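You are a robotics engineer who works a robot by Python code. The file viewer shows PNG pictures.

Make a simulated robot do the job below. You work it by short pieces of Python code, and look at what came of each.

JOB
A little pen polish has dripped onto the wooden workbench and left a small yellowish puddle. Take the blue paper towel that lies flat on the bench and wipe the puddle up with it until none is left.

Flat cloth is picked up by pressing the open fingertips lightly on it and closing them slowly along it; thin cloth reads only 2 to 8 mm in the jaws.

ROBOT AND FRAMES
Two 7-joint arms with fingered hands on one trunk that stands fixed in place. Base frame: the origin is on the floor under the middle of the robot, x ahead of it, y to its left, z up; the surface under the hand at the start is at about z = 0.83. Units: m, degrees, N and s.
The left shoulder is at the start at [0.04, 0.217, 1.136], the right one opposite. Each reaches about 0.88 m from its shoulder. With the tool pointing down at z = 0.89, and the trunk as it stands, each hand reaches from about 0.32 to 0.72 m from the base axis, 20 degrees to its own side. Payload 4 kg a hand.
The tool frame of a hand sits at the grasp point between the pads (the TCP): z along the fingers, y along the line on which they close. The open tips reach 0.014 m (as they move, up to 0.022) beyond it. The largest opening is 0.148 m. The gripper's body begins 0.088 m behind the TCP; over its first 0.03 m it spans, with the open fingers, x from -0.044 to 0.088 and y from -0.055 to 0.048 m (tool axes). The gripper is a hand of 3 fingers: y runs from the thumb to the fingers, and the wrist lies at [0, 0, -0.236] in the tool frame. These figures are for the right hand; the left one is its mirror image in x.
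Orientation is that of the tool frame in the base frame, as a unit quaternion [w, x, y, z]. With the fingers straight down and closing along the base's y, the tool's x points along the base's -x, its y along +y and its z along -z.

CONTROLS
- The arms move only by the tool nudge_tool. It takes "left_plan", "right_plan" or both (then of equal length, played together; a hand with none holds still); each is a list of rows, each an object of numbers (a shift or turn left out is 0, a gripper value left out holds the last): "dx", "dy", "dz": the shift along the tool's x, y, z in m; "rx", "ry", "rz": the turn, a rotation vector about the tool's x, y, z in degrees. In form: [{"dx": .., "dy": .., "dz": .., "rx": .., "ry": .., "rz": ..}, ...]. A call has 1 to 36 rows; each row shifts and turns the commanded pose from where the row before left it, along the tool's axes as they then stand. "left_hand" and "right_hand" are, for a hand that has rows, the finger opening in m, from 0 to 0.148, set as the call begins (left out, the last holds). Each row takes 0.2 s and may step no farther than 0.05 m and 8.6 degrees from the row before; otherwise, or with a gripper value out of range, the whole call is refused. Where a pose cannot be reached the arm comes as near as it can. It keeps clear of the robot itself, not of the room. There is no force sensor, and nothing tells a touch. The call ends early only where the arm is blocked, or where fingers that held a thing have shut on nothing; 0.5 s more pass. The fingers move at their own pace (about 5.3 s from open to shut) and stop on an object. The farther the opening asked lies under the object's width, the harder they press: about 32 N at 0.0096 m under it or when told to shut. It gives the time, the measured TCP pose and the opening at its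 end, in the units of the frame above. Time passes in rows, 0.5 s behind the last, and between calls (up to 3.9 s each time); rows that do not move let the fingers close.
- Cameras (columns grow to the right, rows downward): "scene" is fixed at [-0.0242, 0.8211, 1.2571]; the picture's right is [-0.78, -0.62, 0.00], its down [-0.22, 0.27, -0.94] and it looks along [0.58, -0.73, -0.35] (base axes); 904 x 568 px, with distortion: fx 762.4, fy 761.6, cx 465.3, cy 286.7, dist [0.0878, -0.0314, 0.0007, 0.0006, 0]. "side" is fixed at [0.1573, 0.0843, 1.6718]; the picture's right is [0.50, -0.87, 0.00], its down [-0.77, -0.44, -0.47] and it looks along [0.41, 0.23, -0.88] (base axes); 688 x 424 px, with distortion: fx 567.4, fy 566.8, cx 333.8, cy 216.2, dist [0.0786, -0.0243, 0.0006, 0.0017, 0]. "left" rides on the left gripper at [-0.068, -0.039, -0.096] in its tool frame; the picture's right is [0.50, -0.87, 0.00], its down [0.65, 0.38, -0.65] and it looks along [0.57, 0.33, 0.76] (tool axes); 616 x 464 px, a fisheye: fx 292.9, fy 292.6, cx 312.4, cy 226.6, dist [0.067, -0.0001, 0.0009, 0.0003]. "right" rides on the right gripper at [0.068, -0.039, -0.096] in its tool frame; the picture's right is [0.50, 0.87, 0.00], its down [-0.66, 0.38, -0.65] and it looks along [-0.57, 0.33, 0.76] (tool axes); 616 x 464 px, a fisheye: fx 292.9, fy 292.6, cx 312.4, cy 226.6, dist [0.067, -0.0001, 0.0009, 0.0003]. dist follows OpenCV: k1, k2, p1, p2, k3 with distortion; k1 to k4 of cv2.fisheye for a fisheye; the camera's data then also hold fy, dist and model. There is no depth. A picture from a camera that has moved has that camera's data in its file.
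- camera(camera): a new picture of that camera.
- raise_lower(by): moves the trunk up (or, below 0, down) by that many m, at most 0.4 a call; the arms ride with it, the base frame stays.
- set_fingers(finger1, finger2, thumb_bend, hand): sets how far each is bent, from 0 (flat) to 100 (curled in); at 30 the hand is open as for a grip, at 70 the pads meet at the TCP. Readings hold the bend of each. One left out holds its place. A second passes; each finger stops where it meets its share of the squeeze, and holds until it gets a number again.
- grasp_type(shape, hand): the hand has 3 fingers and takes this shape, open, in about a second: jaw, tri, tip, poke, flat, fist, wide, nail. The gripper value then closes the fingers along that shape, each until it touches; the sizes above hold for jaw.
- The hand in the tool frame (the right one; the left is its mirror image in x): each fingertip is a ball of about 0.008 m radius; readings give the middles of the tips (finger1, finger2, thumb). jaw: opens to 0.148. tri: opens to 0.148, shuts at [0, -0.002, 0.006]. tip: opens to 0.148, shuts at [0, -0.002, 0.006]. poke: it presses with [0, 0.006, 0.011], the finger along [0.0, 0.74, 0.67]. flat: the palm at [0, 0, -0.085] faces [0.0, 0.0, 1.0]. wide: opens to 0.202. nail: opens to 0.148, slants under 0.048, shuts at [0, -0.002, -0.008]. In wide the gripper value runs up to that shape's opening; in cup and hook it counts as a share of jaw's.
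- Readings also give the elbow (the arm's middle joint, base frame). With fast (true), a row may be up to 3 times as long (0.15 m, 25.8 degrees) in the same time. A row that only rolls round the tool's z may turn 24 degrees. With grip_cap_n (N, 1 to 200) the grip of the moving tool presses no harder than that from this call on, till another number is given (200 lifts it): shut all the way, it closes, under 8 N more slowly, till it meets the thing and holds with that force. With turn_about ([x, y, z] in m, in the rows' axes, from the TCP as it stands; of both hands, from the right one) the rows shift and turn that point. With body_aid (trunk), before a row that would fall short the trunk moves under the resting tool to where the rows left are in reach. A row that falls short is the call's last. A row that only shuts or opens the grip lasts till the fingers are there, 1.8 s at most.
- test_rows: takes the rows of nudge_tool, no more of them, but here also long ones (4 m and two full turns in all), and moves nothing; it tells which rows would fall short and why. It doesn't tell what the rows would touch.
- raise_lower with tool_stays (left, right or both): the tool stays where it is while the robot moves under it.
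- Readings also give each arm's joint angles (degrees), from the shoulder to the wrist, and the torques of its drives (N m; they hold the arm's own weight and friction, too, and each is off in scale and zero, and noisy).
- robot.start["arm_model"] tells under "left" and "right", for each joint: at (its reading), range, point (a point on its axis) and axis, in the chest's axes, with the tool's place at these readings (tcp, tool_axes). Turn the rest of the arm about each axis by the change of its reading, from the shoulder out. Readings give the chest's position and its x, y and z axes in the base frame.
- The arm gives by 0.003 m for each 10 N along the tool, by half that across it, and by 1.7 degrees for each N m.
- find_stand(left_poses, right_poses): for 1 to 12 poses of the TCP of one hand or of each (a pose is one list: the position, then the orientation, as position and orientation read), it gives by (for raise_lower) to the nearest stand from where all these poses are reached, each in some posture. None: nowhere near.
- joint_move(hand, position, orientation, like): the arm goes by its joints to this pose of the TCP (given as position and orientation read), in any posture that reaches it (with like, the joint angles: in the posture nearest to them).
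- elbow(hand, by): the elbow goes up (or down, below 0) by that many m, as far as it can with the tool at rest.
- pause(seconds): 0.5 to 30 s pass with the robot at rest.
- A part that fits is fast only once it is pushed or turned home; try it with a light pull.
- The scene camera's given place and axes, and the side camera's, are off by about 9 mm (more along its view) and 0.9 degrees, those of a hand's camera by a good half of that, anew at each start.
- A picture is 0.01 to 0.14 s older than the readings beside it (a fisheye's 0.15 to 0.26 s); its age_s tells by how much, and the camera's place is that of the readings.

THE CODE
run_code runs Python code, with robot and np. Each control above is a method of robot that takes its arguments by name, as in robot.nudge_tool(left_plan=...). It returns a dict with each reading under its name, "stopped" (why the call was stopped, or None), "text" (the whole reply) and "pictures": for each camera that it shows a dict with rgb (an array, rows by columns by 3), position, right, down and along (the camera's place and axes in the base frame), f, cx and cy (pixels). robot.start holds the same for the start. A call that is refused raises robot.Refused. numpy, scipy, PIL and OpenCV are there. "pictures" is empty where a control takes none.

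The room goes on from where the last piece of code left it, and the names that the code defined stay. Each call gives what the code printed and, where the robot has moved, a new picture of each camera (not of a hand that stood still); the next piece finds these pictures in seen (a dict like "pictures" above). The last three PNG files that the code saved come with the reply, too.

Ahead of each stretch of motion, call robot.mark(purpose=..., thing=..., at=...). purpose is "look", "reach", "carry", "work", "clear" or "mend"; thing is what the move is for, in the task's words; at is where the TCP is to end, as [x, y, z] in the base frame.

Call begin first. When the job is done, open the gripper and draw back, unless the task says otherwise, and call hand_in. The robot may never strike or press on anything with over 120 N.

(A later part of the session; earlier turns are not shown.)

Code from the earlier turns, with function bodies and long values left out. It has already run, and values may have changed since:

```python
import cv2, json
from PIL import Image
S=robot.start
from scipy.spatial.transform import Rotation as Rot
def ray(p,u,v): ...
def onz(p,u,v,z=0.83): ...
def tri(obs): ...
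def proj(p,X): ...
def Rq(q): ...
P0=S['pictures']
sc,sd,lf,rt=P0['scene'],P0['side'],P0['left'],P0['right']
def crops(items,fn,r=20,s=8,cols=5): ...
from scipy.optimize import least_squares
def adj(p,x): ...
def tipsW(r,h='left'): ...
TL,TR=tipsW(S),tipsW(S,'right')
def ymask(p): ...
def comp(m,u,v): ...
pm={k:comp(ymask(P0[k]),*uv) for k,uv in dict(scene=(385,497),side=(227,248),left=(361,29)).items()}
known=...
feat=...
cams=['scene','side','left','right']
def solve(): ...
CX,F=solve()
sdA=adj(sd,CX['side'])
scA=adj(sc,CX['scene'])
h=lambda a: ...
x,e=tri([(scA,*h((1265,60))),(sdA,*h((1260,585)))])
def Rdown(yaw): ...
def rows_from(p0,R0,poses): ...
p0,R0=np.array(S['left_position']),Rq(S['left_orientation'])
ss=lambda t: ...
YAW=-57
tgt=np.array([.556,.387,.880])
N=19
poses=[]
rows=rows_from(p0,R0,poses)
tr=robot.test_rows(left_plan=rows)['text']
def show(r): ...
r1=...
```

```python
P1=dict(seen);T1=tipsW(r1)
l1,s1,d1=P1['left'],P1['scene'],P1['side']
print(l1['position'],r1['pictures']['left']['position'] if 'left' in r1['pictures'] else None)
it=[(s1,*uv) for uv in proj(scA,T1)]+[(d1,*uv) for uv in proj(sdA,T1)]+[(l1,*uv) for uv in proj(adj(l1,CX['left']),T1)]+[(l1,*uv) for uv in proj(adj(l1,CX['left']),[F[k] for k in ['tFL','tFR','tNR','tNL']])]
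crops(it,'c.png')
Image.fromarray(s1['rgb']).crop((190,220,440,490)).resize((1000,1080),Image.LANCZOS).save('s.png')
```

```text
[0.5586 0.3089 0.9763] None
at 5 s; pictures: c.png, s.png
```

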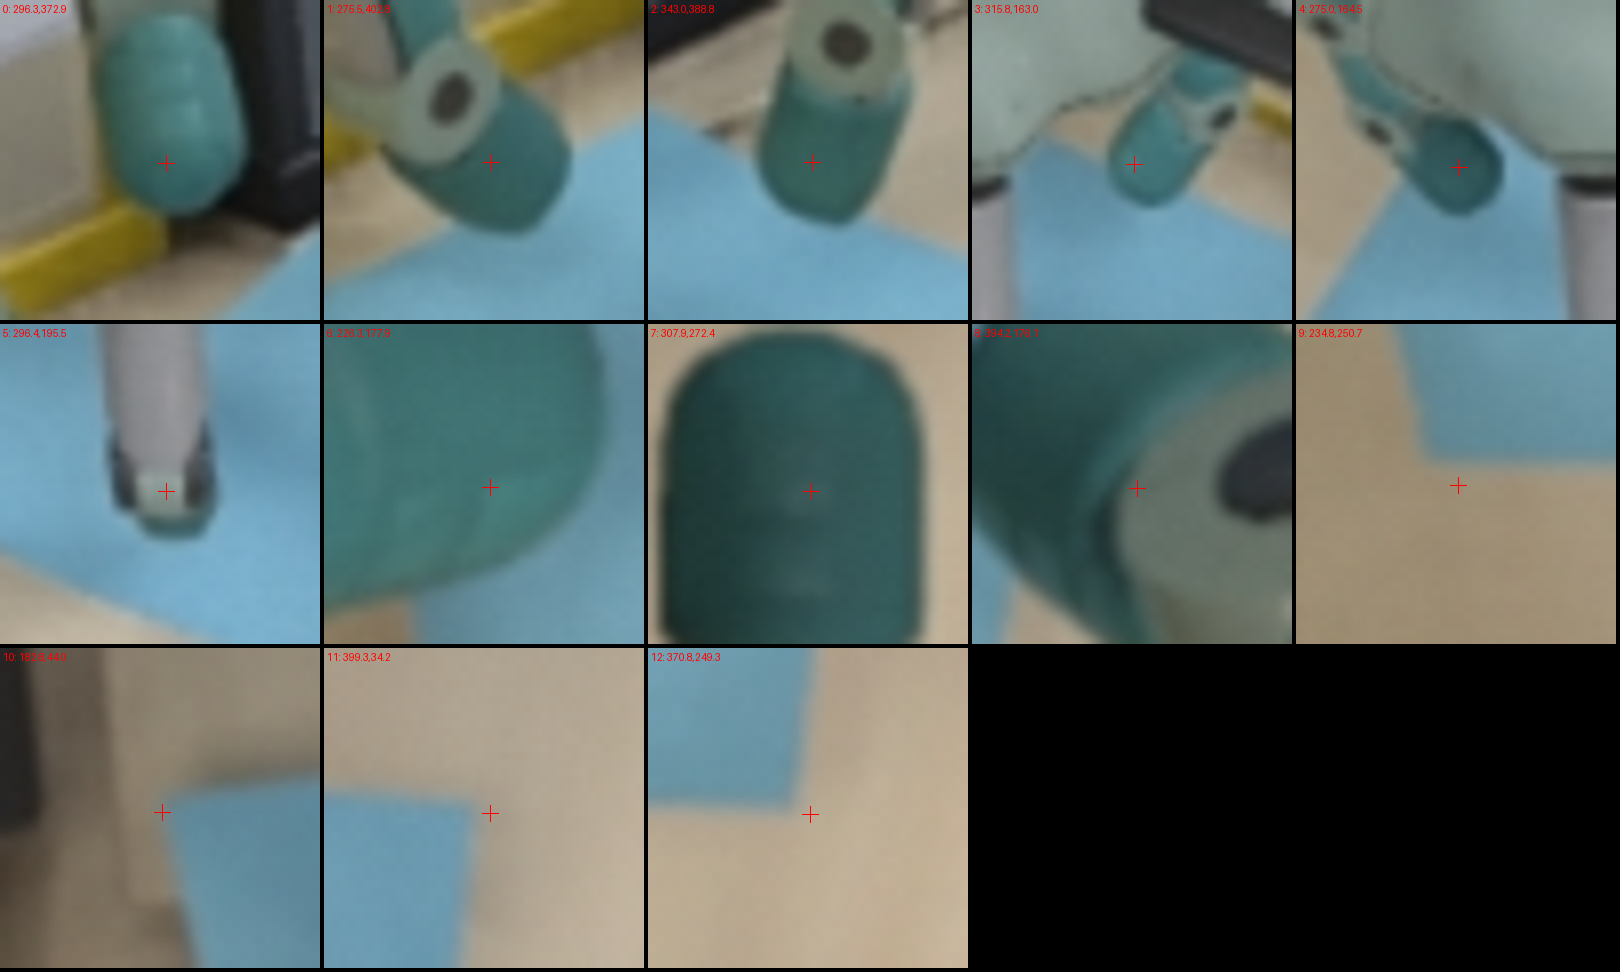

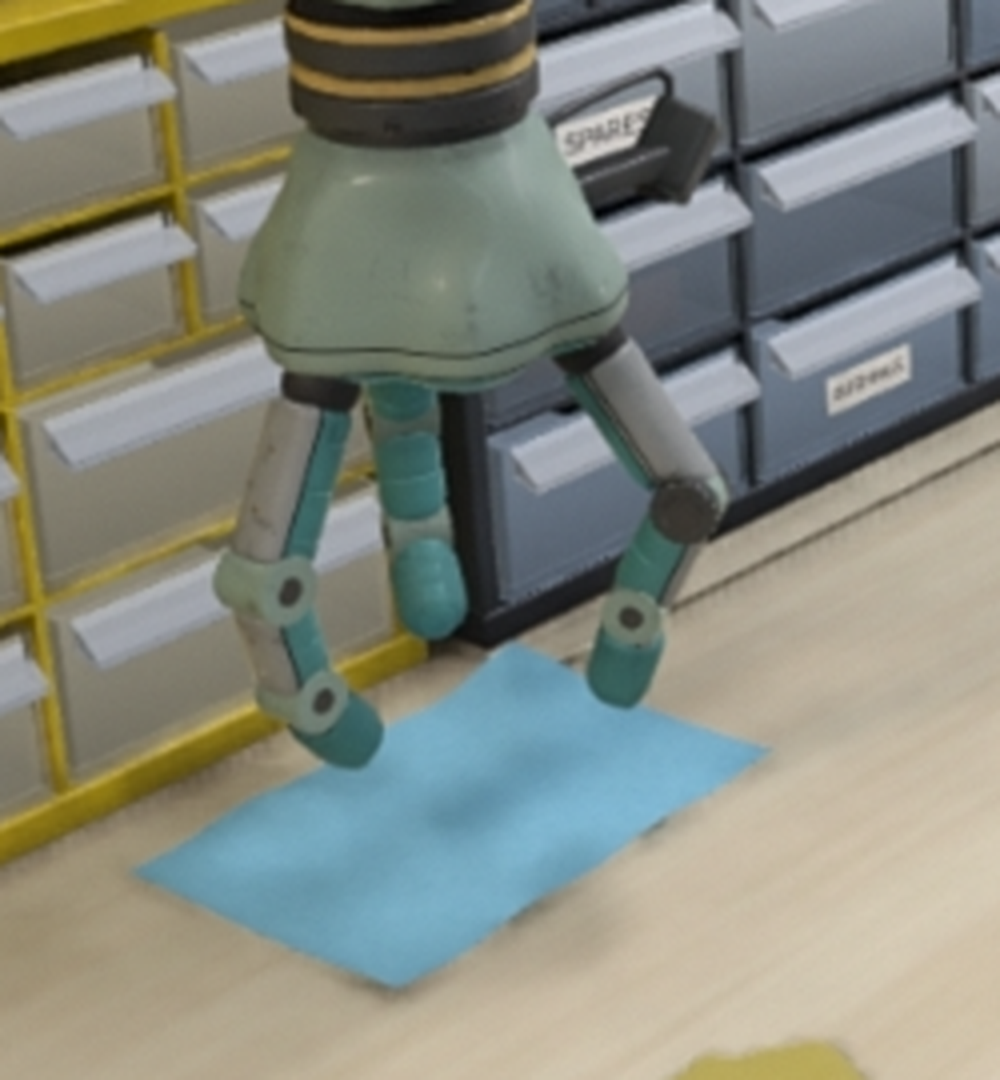

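```python
known+=[('scene',sc,T1[0],(297.8,371)),('scene',sc,T1[1],(276.8,403.3)),('scene',sc,T1[2],(344.3,388)),('side',sd,T1[0],(317.8,163)),('side',sd,T1[1],(275,166))]
for k,uv in dict(tFL=(230.7,248.2),tFR=(185.3,42),tNR=(397.5,32.8),tNL=(368.7,248.8)).items(): feat[k].append(('left',l1,uv))
CX,F=solve();scA=adj(sc,CX['scene']);sdA=adj(sd,CX['side']);l1A=adj(l1,CX['left'])
R1=Rq(r1['left_orientation']);p1=np.array(r1['left_position'])
x,e=tri([(scA,190+684/4,220+512/4),(l1A,500,208)]);print('thumb knuckle',x,e,R1.inv().apply(x-p1))
# finger1 knuckle: its side cap lies in a plane ~9mm off the finger's plane
u=np.array([-.866,.5,0]);n=np.array([-.5,-.866,0])
for nm,uv in [('cap',(117,209)),('outer',(86,212))]:
    o,d=ray(l1A,*uv);o=R1.inv().apply(o-p1);d=R1.inv().apply(d)
    for off in (.008,.011):
        X=o+d*(off-o@n)/(d@n);print(nm,off,'radius',X@u,'z',X[2],'world',R1.apply(X)+p1)
im=Image.fromarray(l1['rgb']).crop((0,40,300,400)).resize((900,1080),Image.LANCZOS);im.save('s.png')
print(proj(l1A,[[.6247,.3521,.8786],[.6247,.43,.8786]]))
```

```text
{'scene': array([-0.0091,  0.0031, -0.0188, -0.0055, -0.0069,  0.0095]), 'side': array([ 0.0021, -0.0017,  0.0074, -0.0051, -0.0091, -0.0013]), 'left': array([ 0.0018,  0.0013, -0.0013,  0.0011,  0.0069, -0.0074]), 'right': array([-0.0004,  0.0001,  0.001 ,  0.0007, -0.0046, -0.004 ])}
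[-1.3  0.4 -1.6 -0.4 -0.6  0.8  0.3 -0.2  0.6 -0.4 -0.7 -0.1  0.5  0.3
 -0.2  0.2  1.  -1.1 -0.1  0.   0.2  0.1 -0.7 -0.6  0.7  0.3  0.1 -0.7
 -0.7  1.   0.1 -0.8  0.8 -0.  -0.8  0.3  0.9  0.1 -0.9 -0.   0.5 -0.7
  1.1  0.5 -0.  -0.5  0.2 -0.3  0.1 -0.5  0.3 -0.1  0.2 -0.3  0.4  0.5
 -0.5  1.1 -0.3 -1.  -0.5  0.1 -1.7  0.2 -0.1 -1.1 -0.3 -0.   0.7 -0.2
 -0.7  0.7  0.7  0.   1.   0.6 -0.1  0.5  0.8 -0.1 -0.6  0.2  0.  -0.1
  0.6 -0.1 -0.1 -0.3  0.   0.2 -0.1 -0.  -0.  -0.1  0.1 -0.1  0.1  0.1
 -0.  -0.2  0.1  0.  -0.7 -0.4  0.1  1.2  0.   0.  -0.  -0.1  0.2 -0.2
 -0.9 -0.5 -0.6 -0.3 -0.1 -0.   0.   0.1]
tFL [0.6061 0.4604 0.8321] [0.0009 0.0009 0.001 ]
tFR [0.614  0.3229 0.8384] [0.001  0.0007 0.0013]
tNR [0.5168 0.3154 0.8317] [0.0007 0.0007 0.001 ]
tNL [0.5073 0.4539 0.8329] [0.0008 0.0008 0.0009]
pud [0.4006 0.4307 0.8303] [0.001  0.001  0.0013]
ybr [0.6378 0.3379 0.8321] [0.0017 0.0012 0.0016]
ytr [0.6344 0.3381 1.0517] [0.0013 0.001  0.0011]
rack [0.4537 0.016  0.8425] [0.001  0.001  0.0016]
bbl [0.6263 0.3236 0.8323] [0.0016 0.0012 0.0016]
thumb knuckle [0.5048 0.3498 0.9216] [0.0021, 0.0021] [-0.0061 -0.0619 -0.0391]
cap 0.008 radius 0.06277716782201902 z -0.04144266951641039 world [0.6056 0.3532 0.9239]
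cap 0.011 radius 0.061615268689832636 z -0.044106493273994206 world [0.6033 0.351  0.9265]
outer 0.008 radius 0.06918571269472112 z -0.04667687465890803 world [0.6114 0.3502 0.9291]
outer 0.011 radius 0.0677102076642025 z -0.04908455952094316 world [0.6087 0.3482 0.9315]
[[133.073  134.9857]
 [175.9986 267.2789]]
at 5 s; pictures: s.png
```

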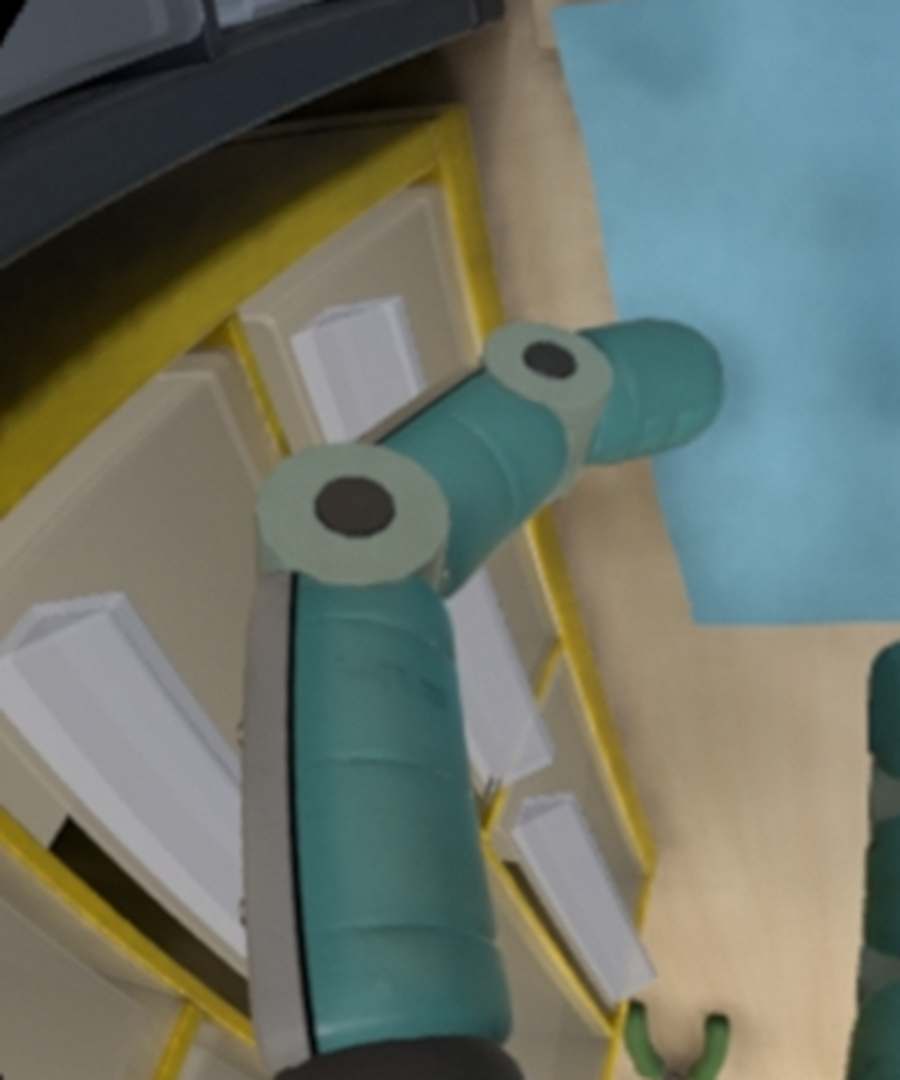

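```python
def pose(r): return np.array(r['left_position']),Rq(r['left_orientation'])
pa=p1.copy();tgt=np.array([.5535,.388,.8450]);N=7
poses=[(pa+(tgt-pa)*ss(i/N),Rdown(-57-7*ss(i/4))) for i in range(1,N+1)]
rows=rows_from(pa,Rdown(-57),poses)
tr=robot.test_rows(left_plan=rows)['text'];print(tr)
if tr.startswith('every'):
    robot.mark(purpose='reach',thing='blue paper towel',at=tgt.tolist())
    r2=robot.nudge_tool(left_plan=rows,left_hand=0.056);show(r2)
```

```text
every row is in reach
left fingertips at the last pose, as now bent (base frame): [[0.587, 0.365, 0.838], [0.557, 0.426, 0.838], [0.518, 0.369, 0.838]]
t 6.8
stopped None
left_position [0.5547, 0.387, 0.8449]
left_orientation [-0.002, 0.528, 0.849, -0.001]
left_opening 0.0554
left_bend [55.0, 55.0, 55.0]
left_fingertips [[-0.0312, 0.018, 0.0054], [0.0311, 0.0185, 0.0051], [0.0004, -0.0356, 0.0058]]
left_joint angles [-65.8, 141.3, 29.9, 77.9, -73.8, 63.9, -153.2]
left_joint torques [15.38, 4.88, 2.9, -2.72, 0.06, -0.06, 0.01]
chest position [0.006, 0.0009, 1.1351]
tips [[0.5846 0.367  0.8394]
 [0.5575 0.4231 0.8398]
 [0.5226 0.3716 0.8392]]
at 7 s; pictures: scene, left, side
```

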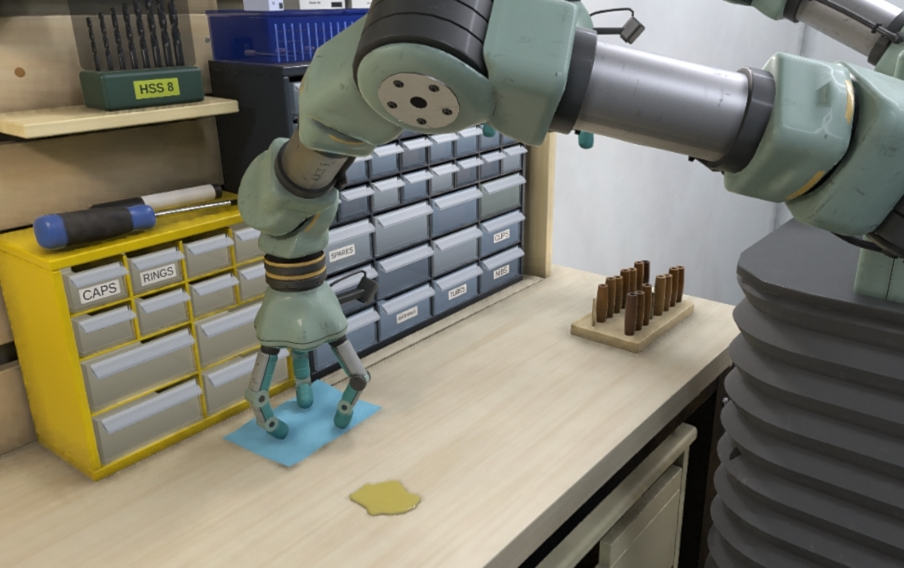

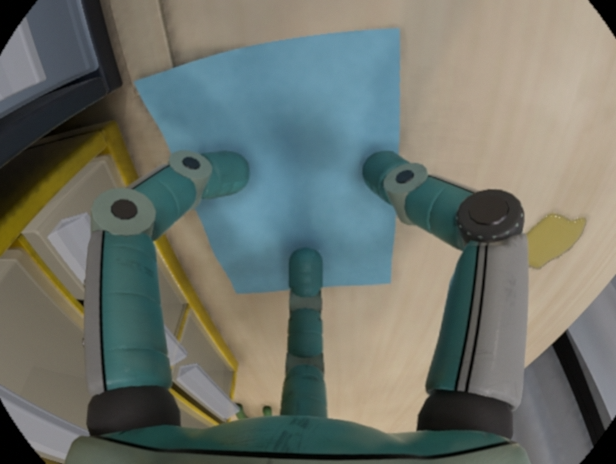

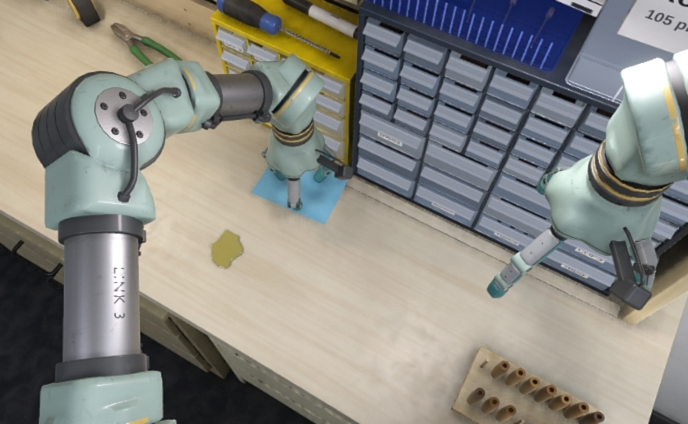

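```python
P2=dict(seen)
AM=S['arm_model']['left']
def fk(r):
    q=np.array(r['left_joint angles'])-AM['at']
    pts=np.array(AM['point'],float);ax=np.array(AM['axis'],float);tcp=np.array(AM['tcp'],float)
    for i in range(7):
        R=Rot.from_rotvec(ax[i]/np.linalg.norm(ax[i])*np.radians(q[i]))
        for j in range(i+1,7): pts[j]=R.apply(pts[j]-pts[i])+pts[i];ax[j]=R.apply(ax[j])
        tcp=R.apply(tcp-pts[i])+pts[i]
    return pts,ax,tcp
for r in (S,r1,r2):
    pts,ax,tcp=fk(r);J=np.cross(ax,tcp-pts)
    print(tcp@np.array(r['chest axes'])+r['chest position'],'Jz',J[:,2],r['left_joint torques'])
Image.fromarray(P2['scene']['rgb']).crop((210,350,400,480)).resize((1330,910),Image.LANCZOS).save('s.png')
Image.fromarray(P2['left']['rgb']).crop((110,10,460,320)).resize((1050,930),Image.LANCZOS).save('l.png')
```

```text
[0.3739 0.509  1.1123] Jz [ 0.3343  0.2917  0.2594 -0.1548 -0.0011 -0.002  -0.    ] [7.36, 17.44, 5.01, -2.24, 0.03, 0.02, 0.04]
[0.5512 0.3855 0.8859] Jz [ 0.5107  0.0768  0.2262 -0.1377 -0.0022 -0.0018  0.    ] [15.83, 4.73, 4.25, -1.57, 0.03, 0.13, 0.12]
[0.5525 0.3844 0.8492] Jz [ 0.5123  0.0692  0.1995 -0.1448 -0.0012 -0.0007  0.    ] [15.38, 4.88, 2.9, -2.72, 0.06, -0.06, 0.01]
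at 7 s; pictures: s.png, l.png
```

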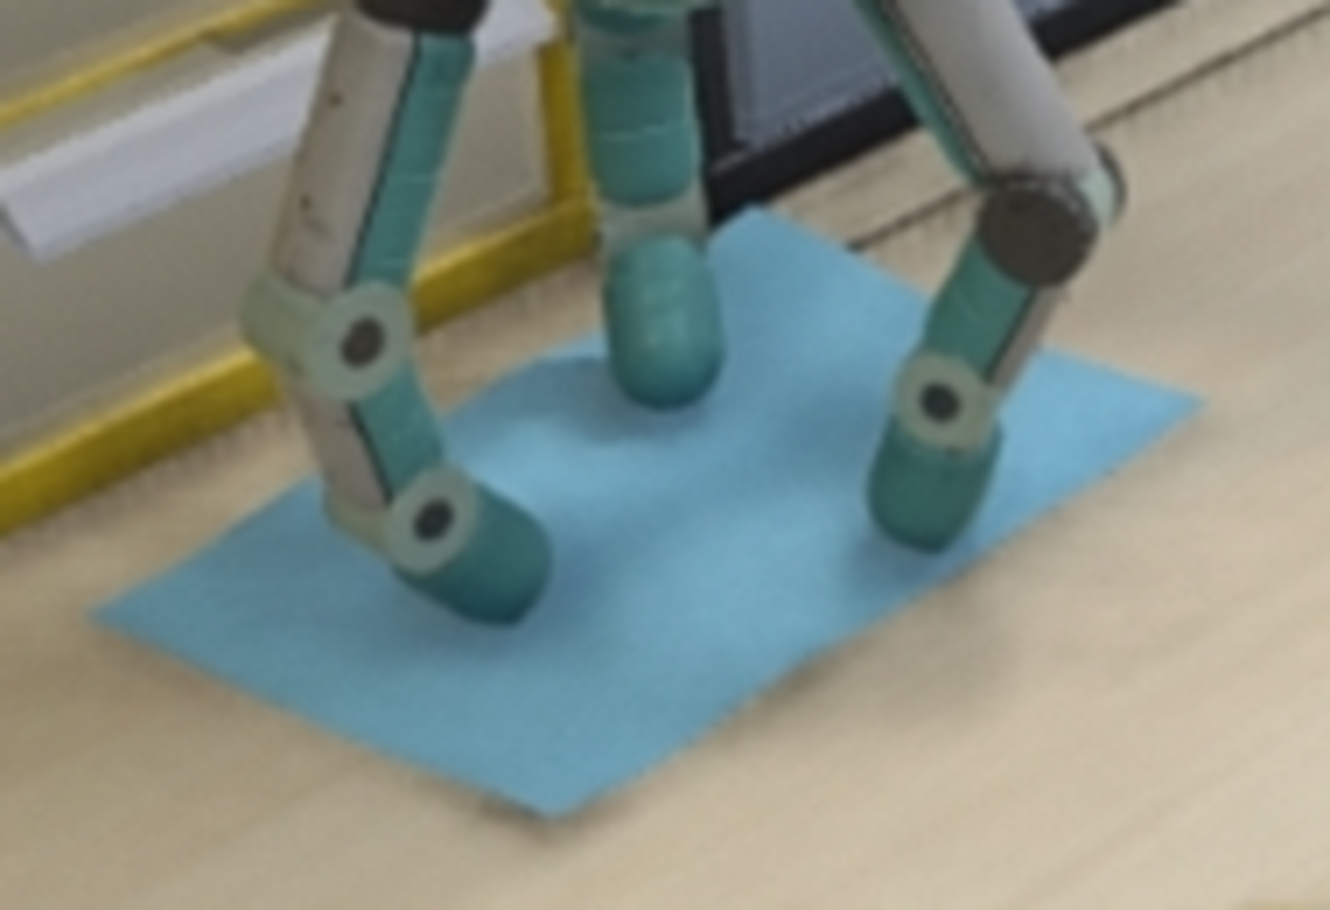

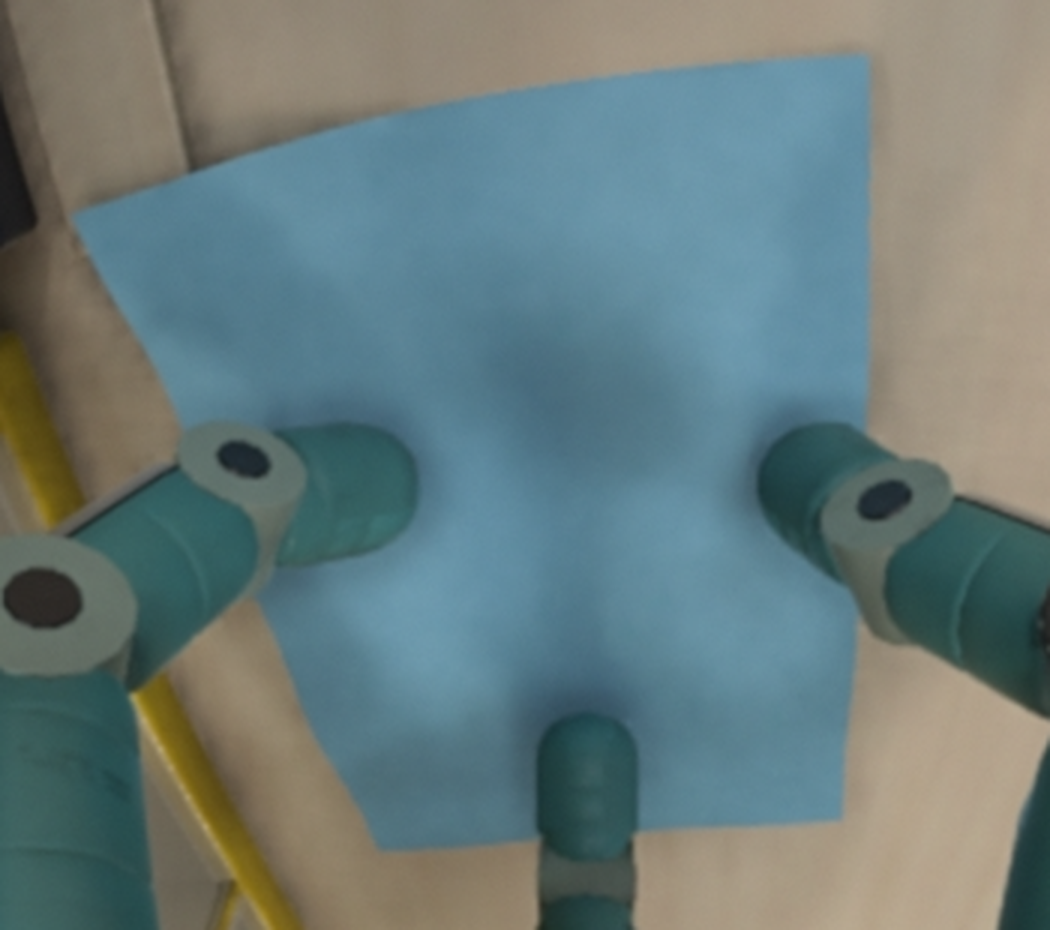

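```python
robot.mark(purpose='reach',thing='blue paper towel',at=[.5547,.387,.8425])
r3=robot.nudge_tool(left_plan=[dict(dz=0.0025)]);show(r3)
p=robot.camera(camera='scene')['pictures']['scene']
Image.fromarray(p['rgb']).crop((210,350,400,480)).resize((1330,910),Image.LANCZOS).save('s.png')
```

```text
t 7.6
stopped None
left_position [0.5549, 0.3872, 0.8446]
left_orientation [0.002, 0.529, 0.849, 0.003]
left_opening 0.0568
left_bend [55.0, 55.0, 54.0]
left_fingertips [[-0.0312, 0.018, 0.0054], [0.0311, 0.0185, 0.0051], [0.0, -0.0363, 0.0049]]
left_joint angles [-65.8, 141.1, 29.9, 78.2, -74.0, 63.1, -152.8]
left_joint torques [12.32, 3.92, 2.13, -1.1, 0.16, 0.15, 0.13]
chest position [0.0051, 0.0005, 1.1346]
tips [[0.5848 0.3671 0.8393]
 [0.5578 0.4233 0.8396]
 [0.5223 0.3712 0.8394]]
at 8 s; pictures: scene, side, s.png
```

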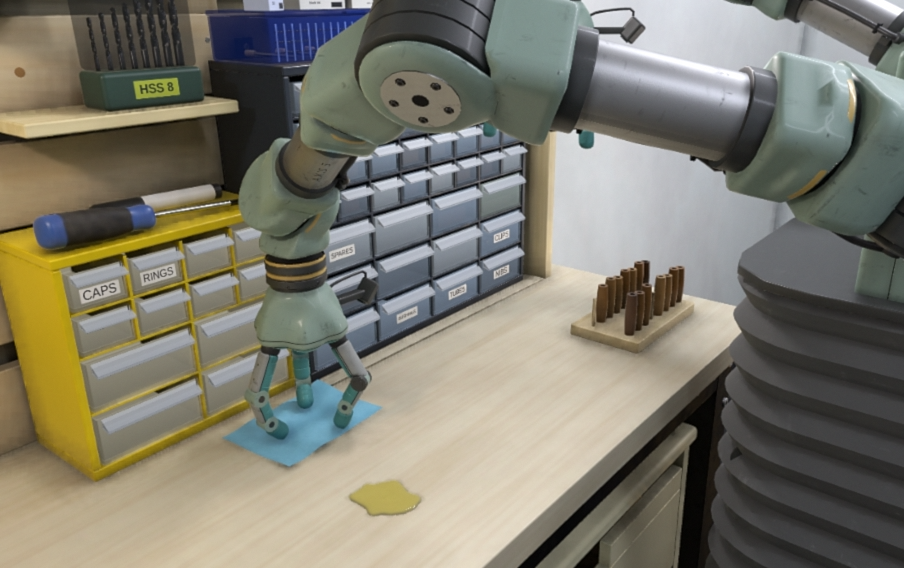

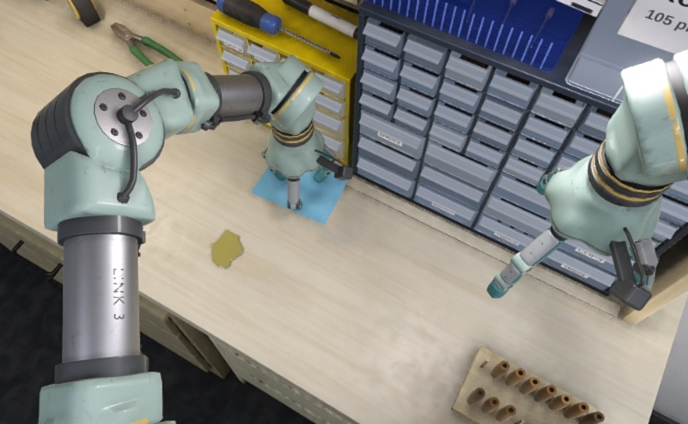

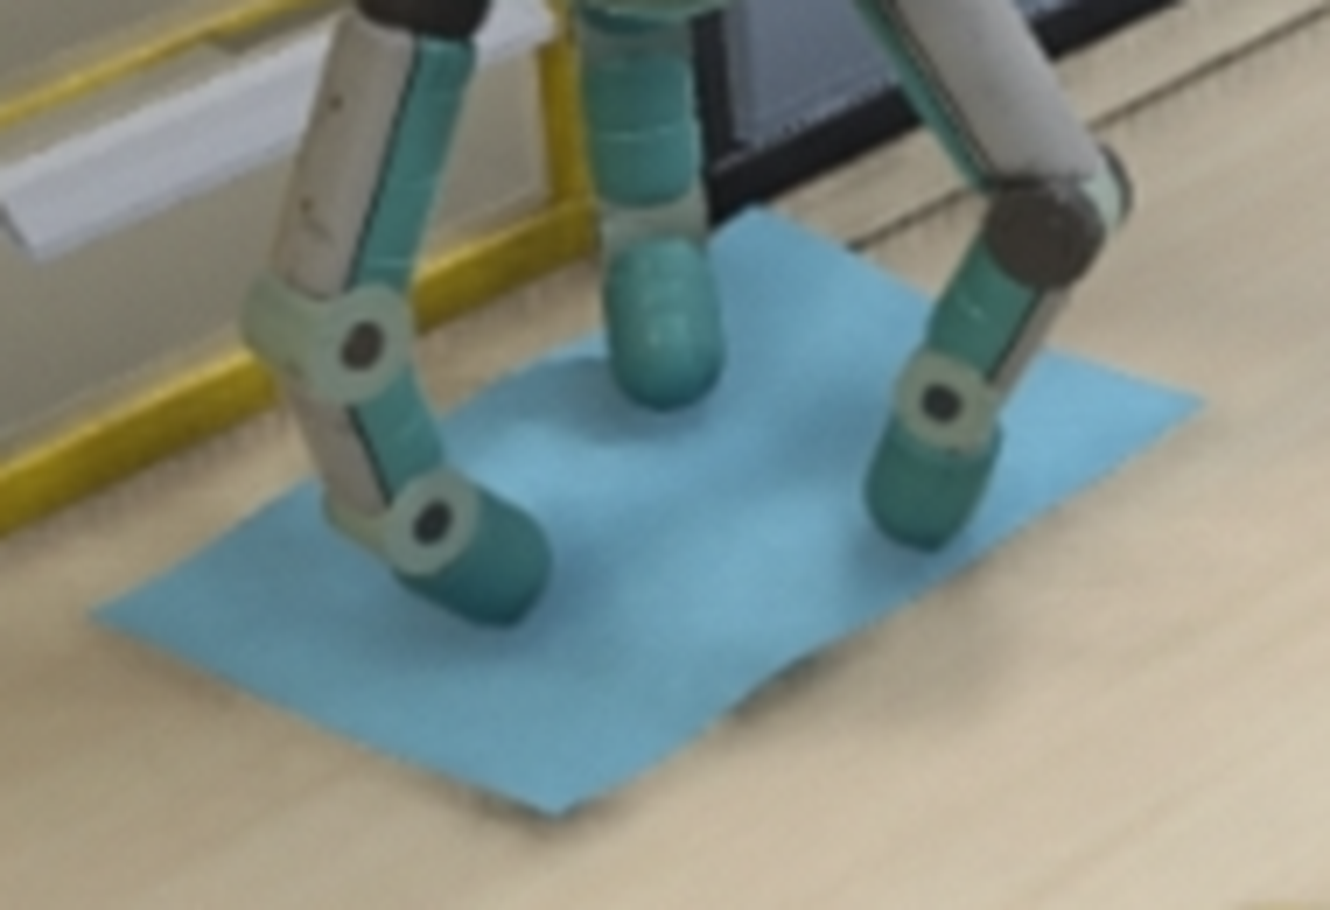

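```python
robot.mark(purpose='reach',thing='blue paper towel',at=[.5547,.387,.8435])
r4=robot.nudge_tool(left_plan=[dict(dz=0.0)]*4,left_hand=0.0);show(r4)
def zooms(box=(210,350,400,480),k=6):
    p=robot.camera(camera='scene')['pictures']['scene']
    Image.fromarray(p['rgb']).crop(box).resize(((box[2]-box[0])*k,(box[3]-box[1])*k),Image.LANCZOS).save('s.png')
    p=robot.camera(camera='left')['pictures']['left']
    Image.fromarray(p['rgb']).resize((1232,928),Image.LANCZOS).save('l.png')
zooms()
```

```text
t 11.1
stopped None
left_position [0.5552, 0.3874, 0.8448]
left_orientation [-0.001, 0.529, 0.849, 0.001]
left_opening 0.0023
left_bend [70.0, 70.0, 69.0]
left_fingertips [[-0.0079, 0.005, 0.0051], [0.0075, 0.0051, 0.0047], [0.0004, -0.0082, 0.0058]]
left_joint angles [-65.8, 141.1, 29.9, 78.0, -73.8, 63.5, -153.1]
left_joint torques [12.44, 4.98, 2.98, -0.97, 0.11, -0.13, 0.05]
chest position [0.005, 0.0006, 1.1346]
tips [[0.5632 0.3825 0.8397]
 [0.5565 0.3964 0.8401]
 [0.5477 0.3842 0.839 ]]
at 11 s; pictures: scene, left, side, s.png, l.png
```

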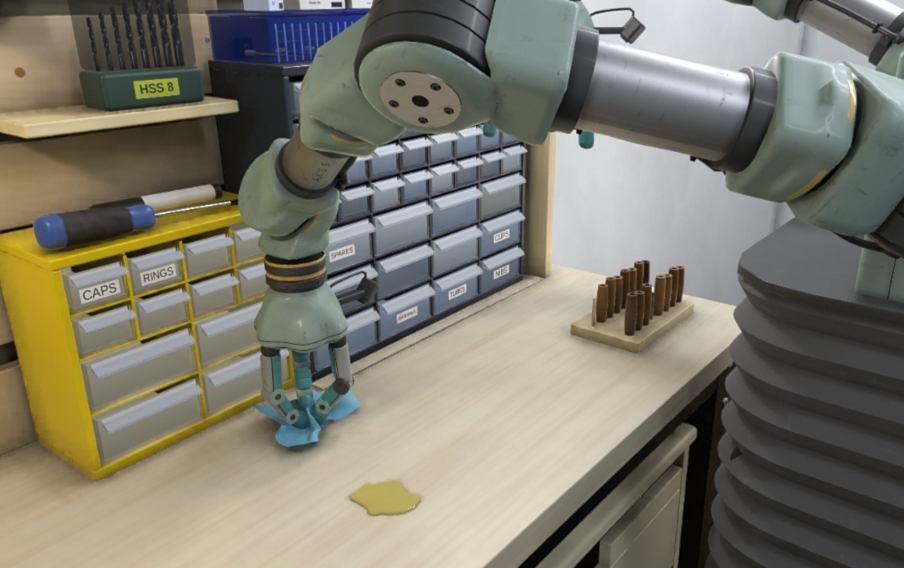

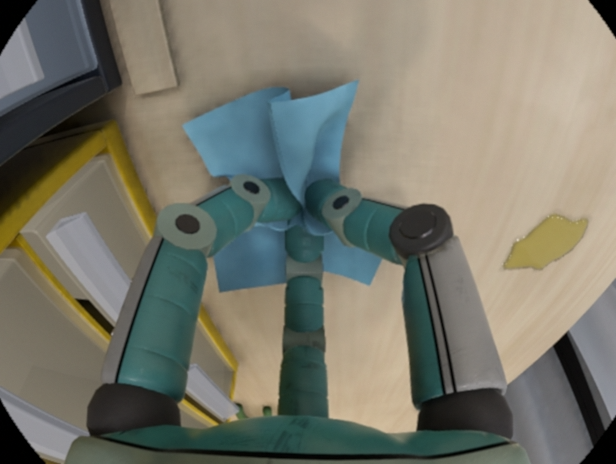

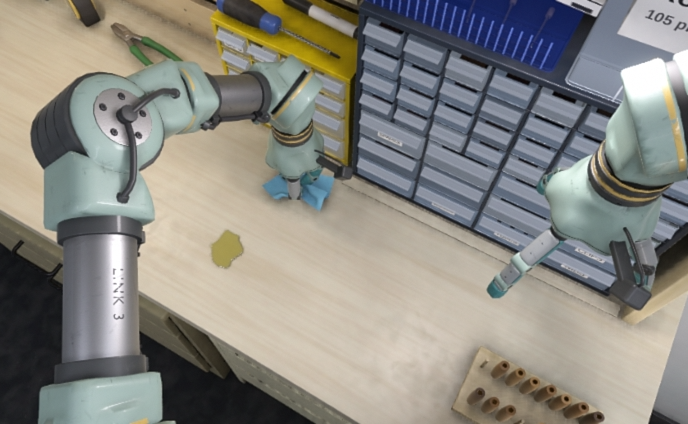

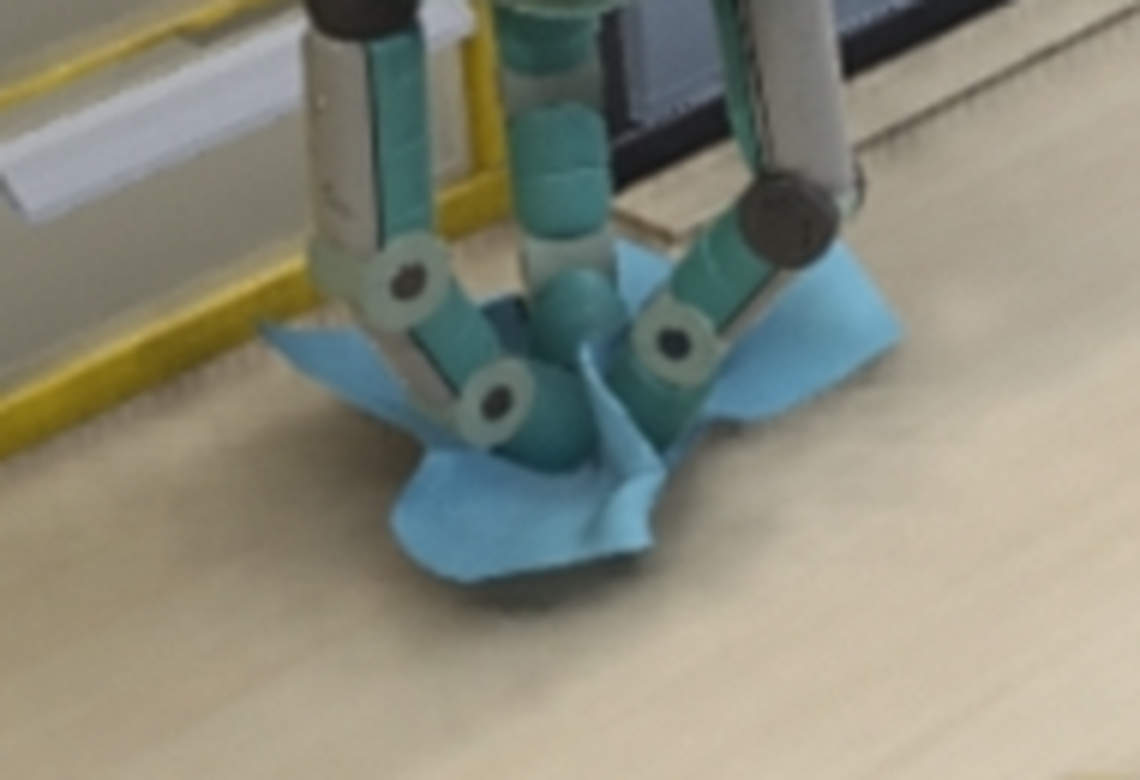

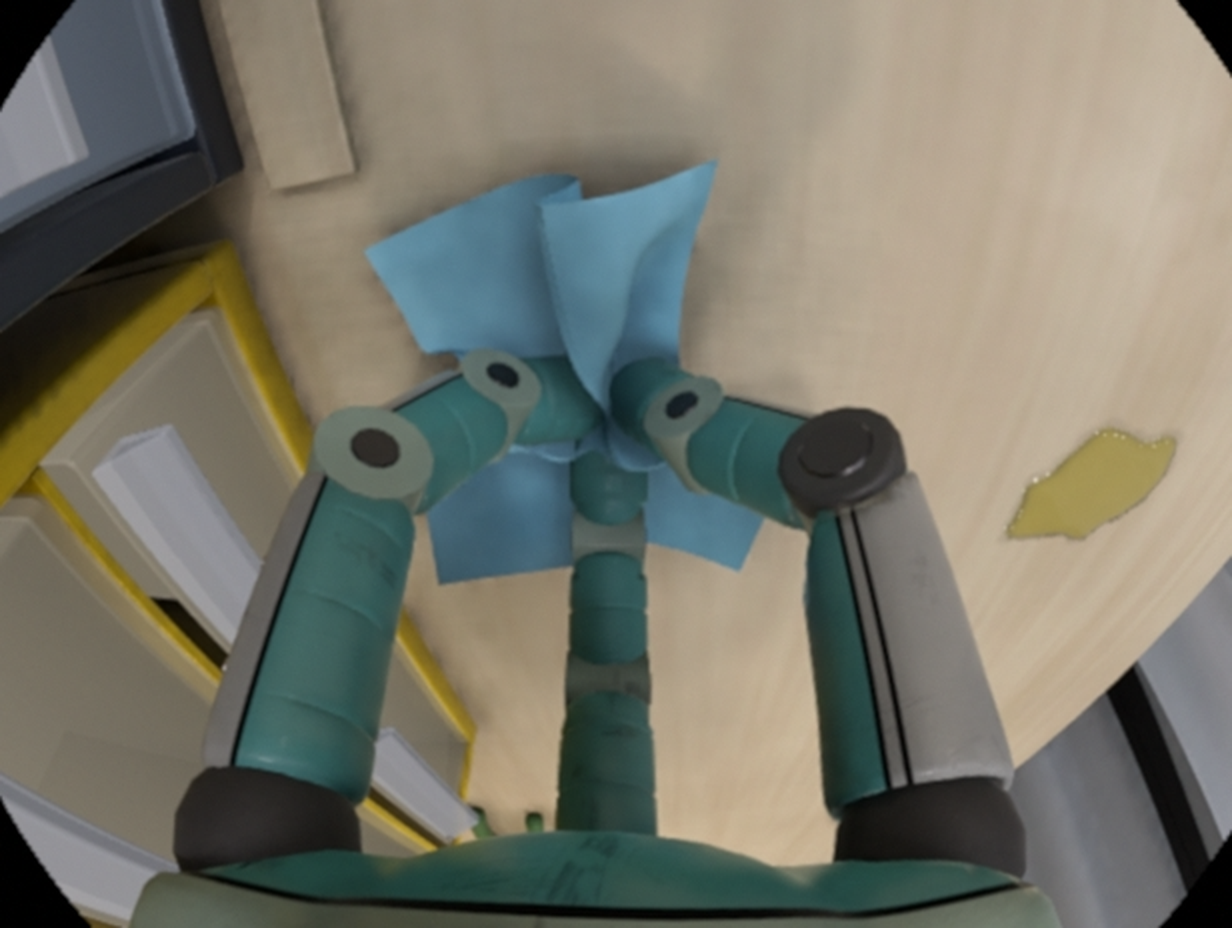

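```python
RW=Rdown(-64)
cur=np.array([.5548,.3872,.8425])   # commanded pose in measured coordinates
C=np.array([.4002,.4302])
end=np.array([C[0]+.036,C[1]-.004,.862])
N=11;pts=[]
for i in range(1,N+1):
    t=i/N
    xy=cur[:2]+(end[:2]-cur[:2])*ss((t-.1)/.9)
    z=cur[2]+(.882-cur[2])*ss(t/.45)+(end[2]-.882)*ss((t-.55)/.45)
    pts.append([*xy,z])
rows=rows_from(cur,RW,[(p,RW) for p in pts])
ext=[[C[0]+.033*np.cos(a),C[1]+.033*np.sin(a),.843] for a in np.linspace(0,2*np.pi,13)]
tr=robot.test_rows(left_plan=rows_from(cur,RW,[(p,RW) for p in pts+ext]))['text'];print(tr)
if tr.startswith('every'):
    robot.mark(purpose='carry',thing='blue paper towel',at=end.tolist())
    r5=robot.nudge_tool(left_plan=rows);show(r5);cur=end.copy()
    zooms((280,400,470,540))
```

```text
every row is in reach
left fingertips at the last pose, as now bent (base frame): [[0.441, 0.424, 0.837], [0.434, 0.438, 0.837], [0.426, 0.426, 0.836]]
t 13.7
stopped None
left_position [0.4346, 0.425, 0.8621]
left_orientation [0.0, 0.529, 0.849, 0.0]
left_opening 0.0023
left_bend [70.0, 70.0, 69.0]
left_fingertips [[-0.0079, 0.005, 0.0051], [0.0075, 0.0051, 0.0047], [0.0004, -0.0082, 0.0058]]
left_joint angles [-46.3, 127.1, 15.3, 105.6, -86.5, 58.2, -140.6]
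left_joint torques [10.53, 9.77, 3.96, -0.78, -0.06, 0.01, 0.14]
chest position [0.0052, 0.0016, 1.1345]
tips [[0.4426 0.4201 0.857 ]
 [0.4359 0.434  0.8574]
 [0.4271 0.4217 0.8563]]
at 14 s; pictures: scene, left, side, s.png, l.png
```

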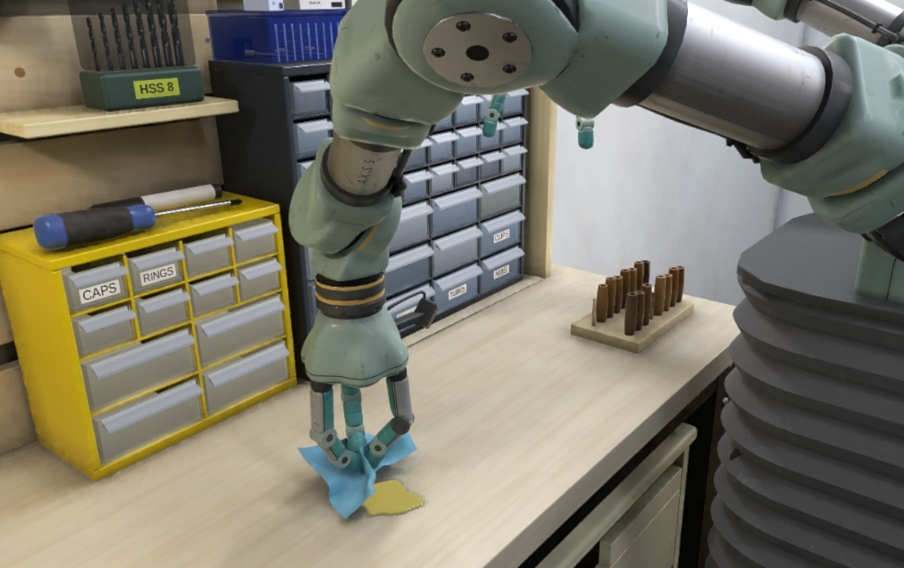

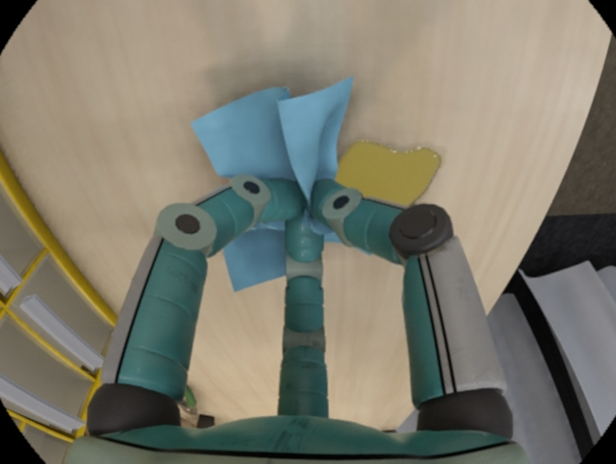

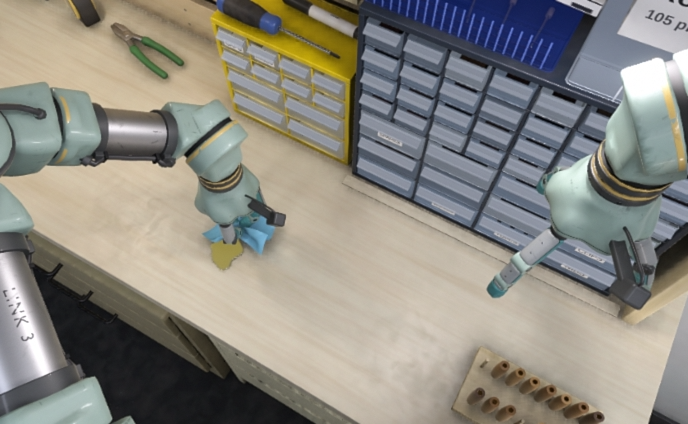

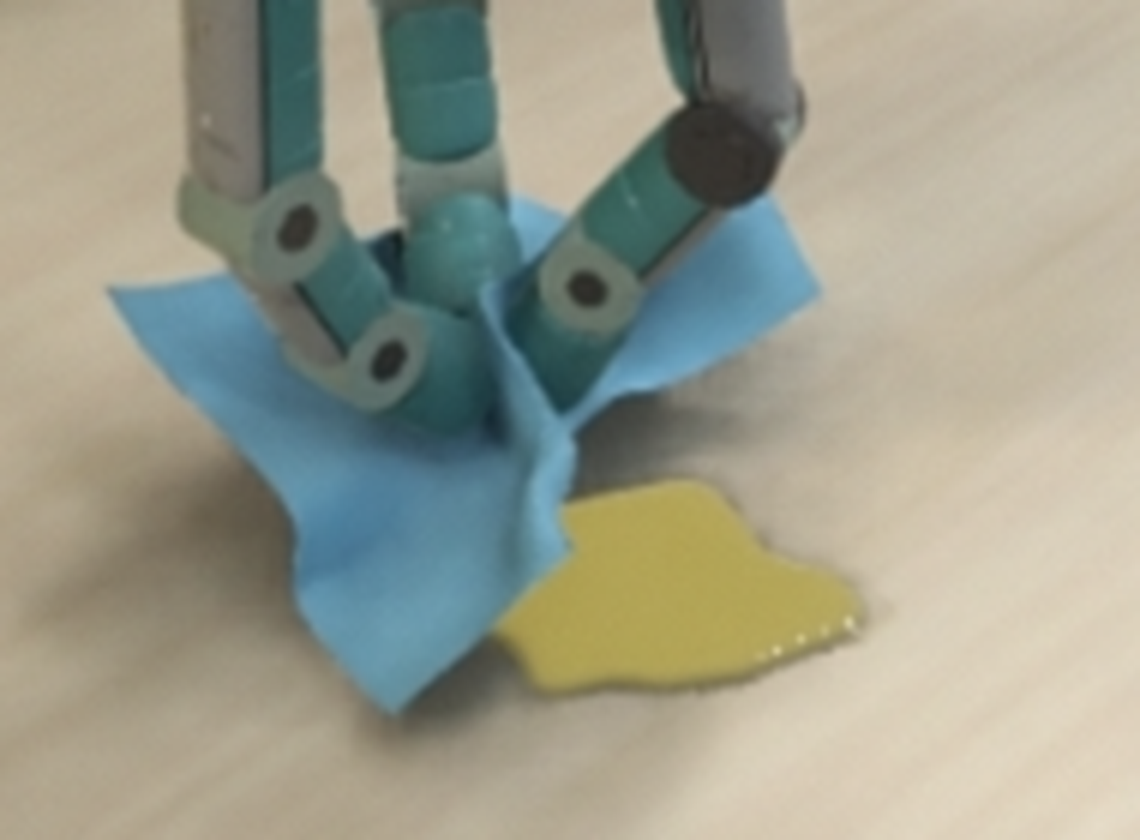

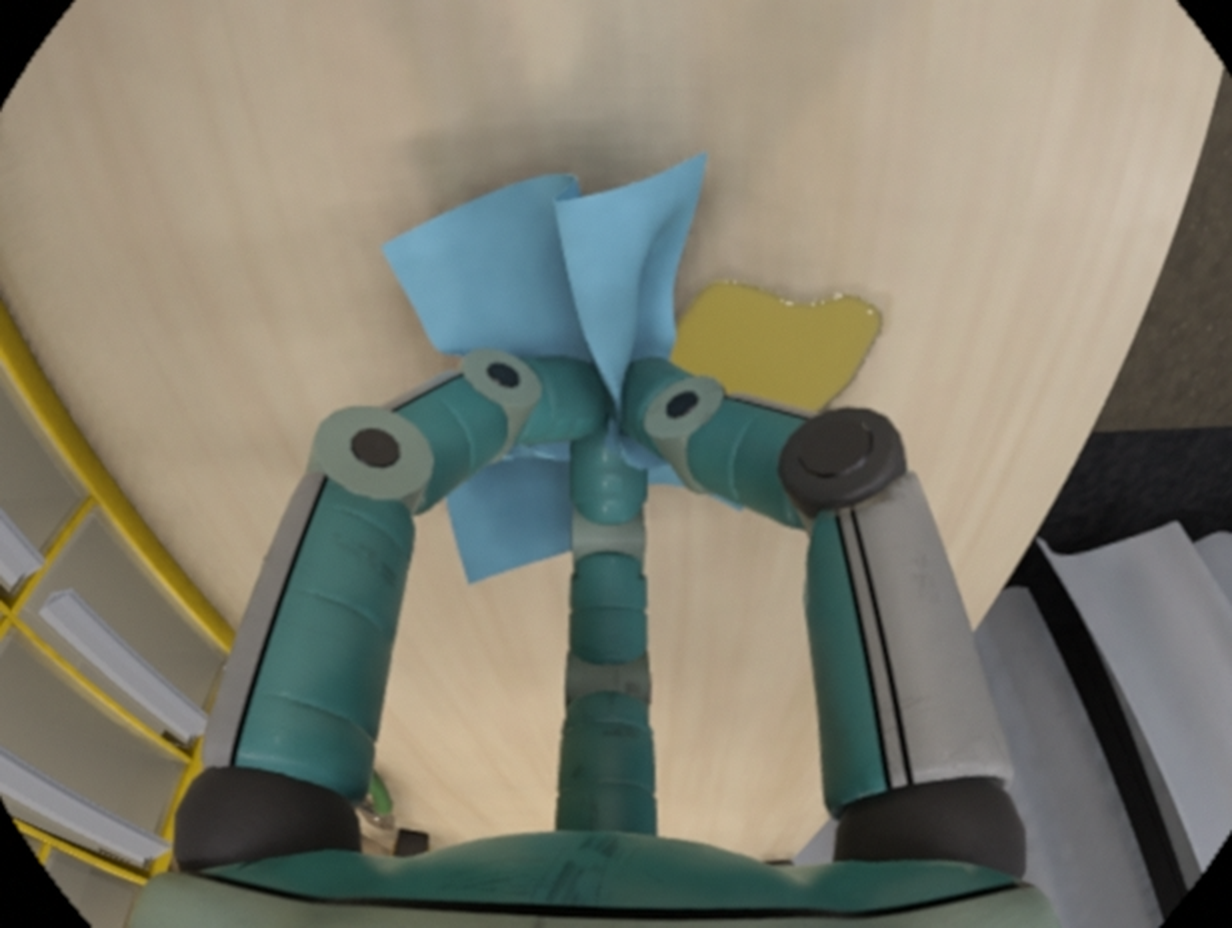

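```python
cur=np.array([.435,.4253,.862]);ZW=.8435
pts=[[.433,.426,.854],[.430,.428,.847],[C[0]+.027,C[1],ZW]]
N=20
for i in range(1,N+1):
    a=2*np.pi*i/N;rad=.027-.006*i/N
    pts.append([C[0]+rad*np.cos(a),C[1]+.9*rad*np.sin(a),ZW])
robot.mark(purpose='work',thing='puddle of pen polish',at=[float(v) for v in pts[-1]])
r6=robot.nudge_tool(left_plan=rows_from(cur,RW,[(p,RW) for p in pts]));show(r6);cur=np.array(pts[-1])
zooms((290,410,480,550))
```

```text
t 18.7
stopped None
left_position [0.4222, 0.4275, 0.845]
left_orientation [0.001, 0.528, 0.849, -0.001]
left_opening 0.0023
left_bend [70.0, 70.0, 70.0]
left_fingertips [[-0.0079, 0.005, 0.0051], [0.0075, 0.0051, 0.0047], [0.0004, -0.0082, 0.0058]]
left_joint angles [-47.0, 125.7, 13.8, 107.3, -88.5, 55.6, -138.4]
left_joint torques [8.99, 8.5, 1.47, -1.79, -0.75, 0.26, 0.18]
chest position [0.0045, 0.0005, 1.135]
tips [[0.4302 0.4226 0.8399]
 [0.4235 0.4365 0.8403]
 [0.4147 0.4242 0.8392]]
at 19 s; pictures: scene, left, side, s.png, l.png
```

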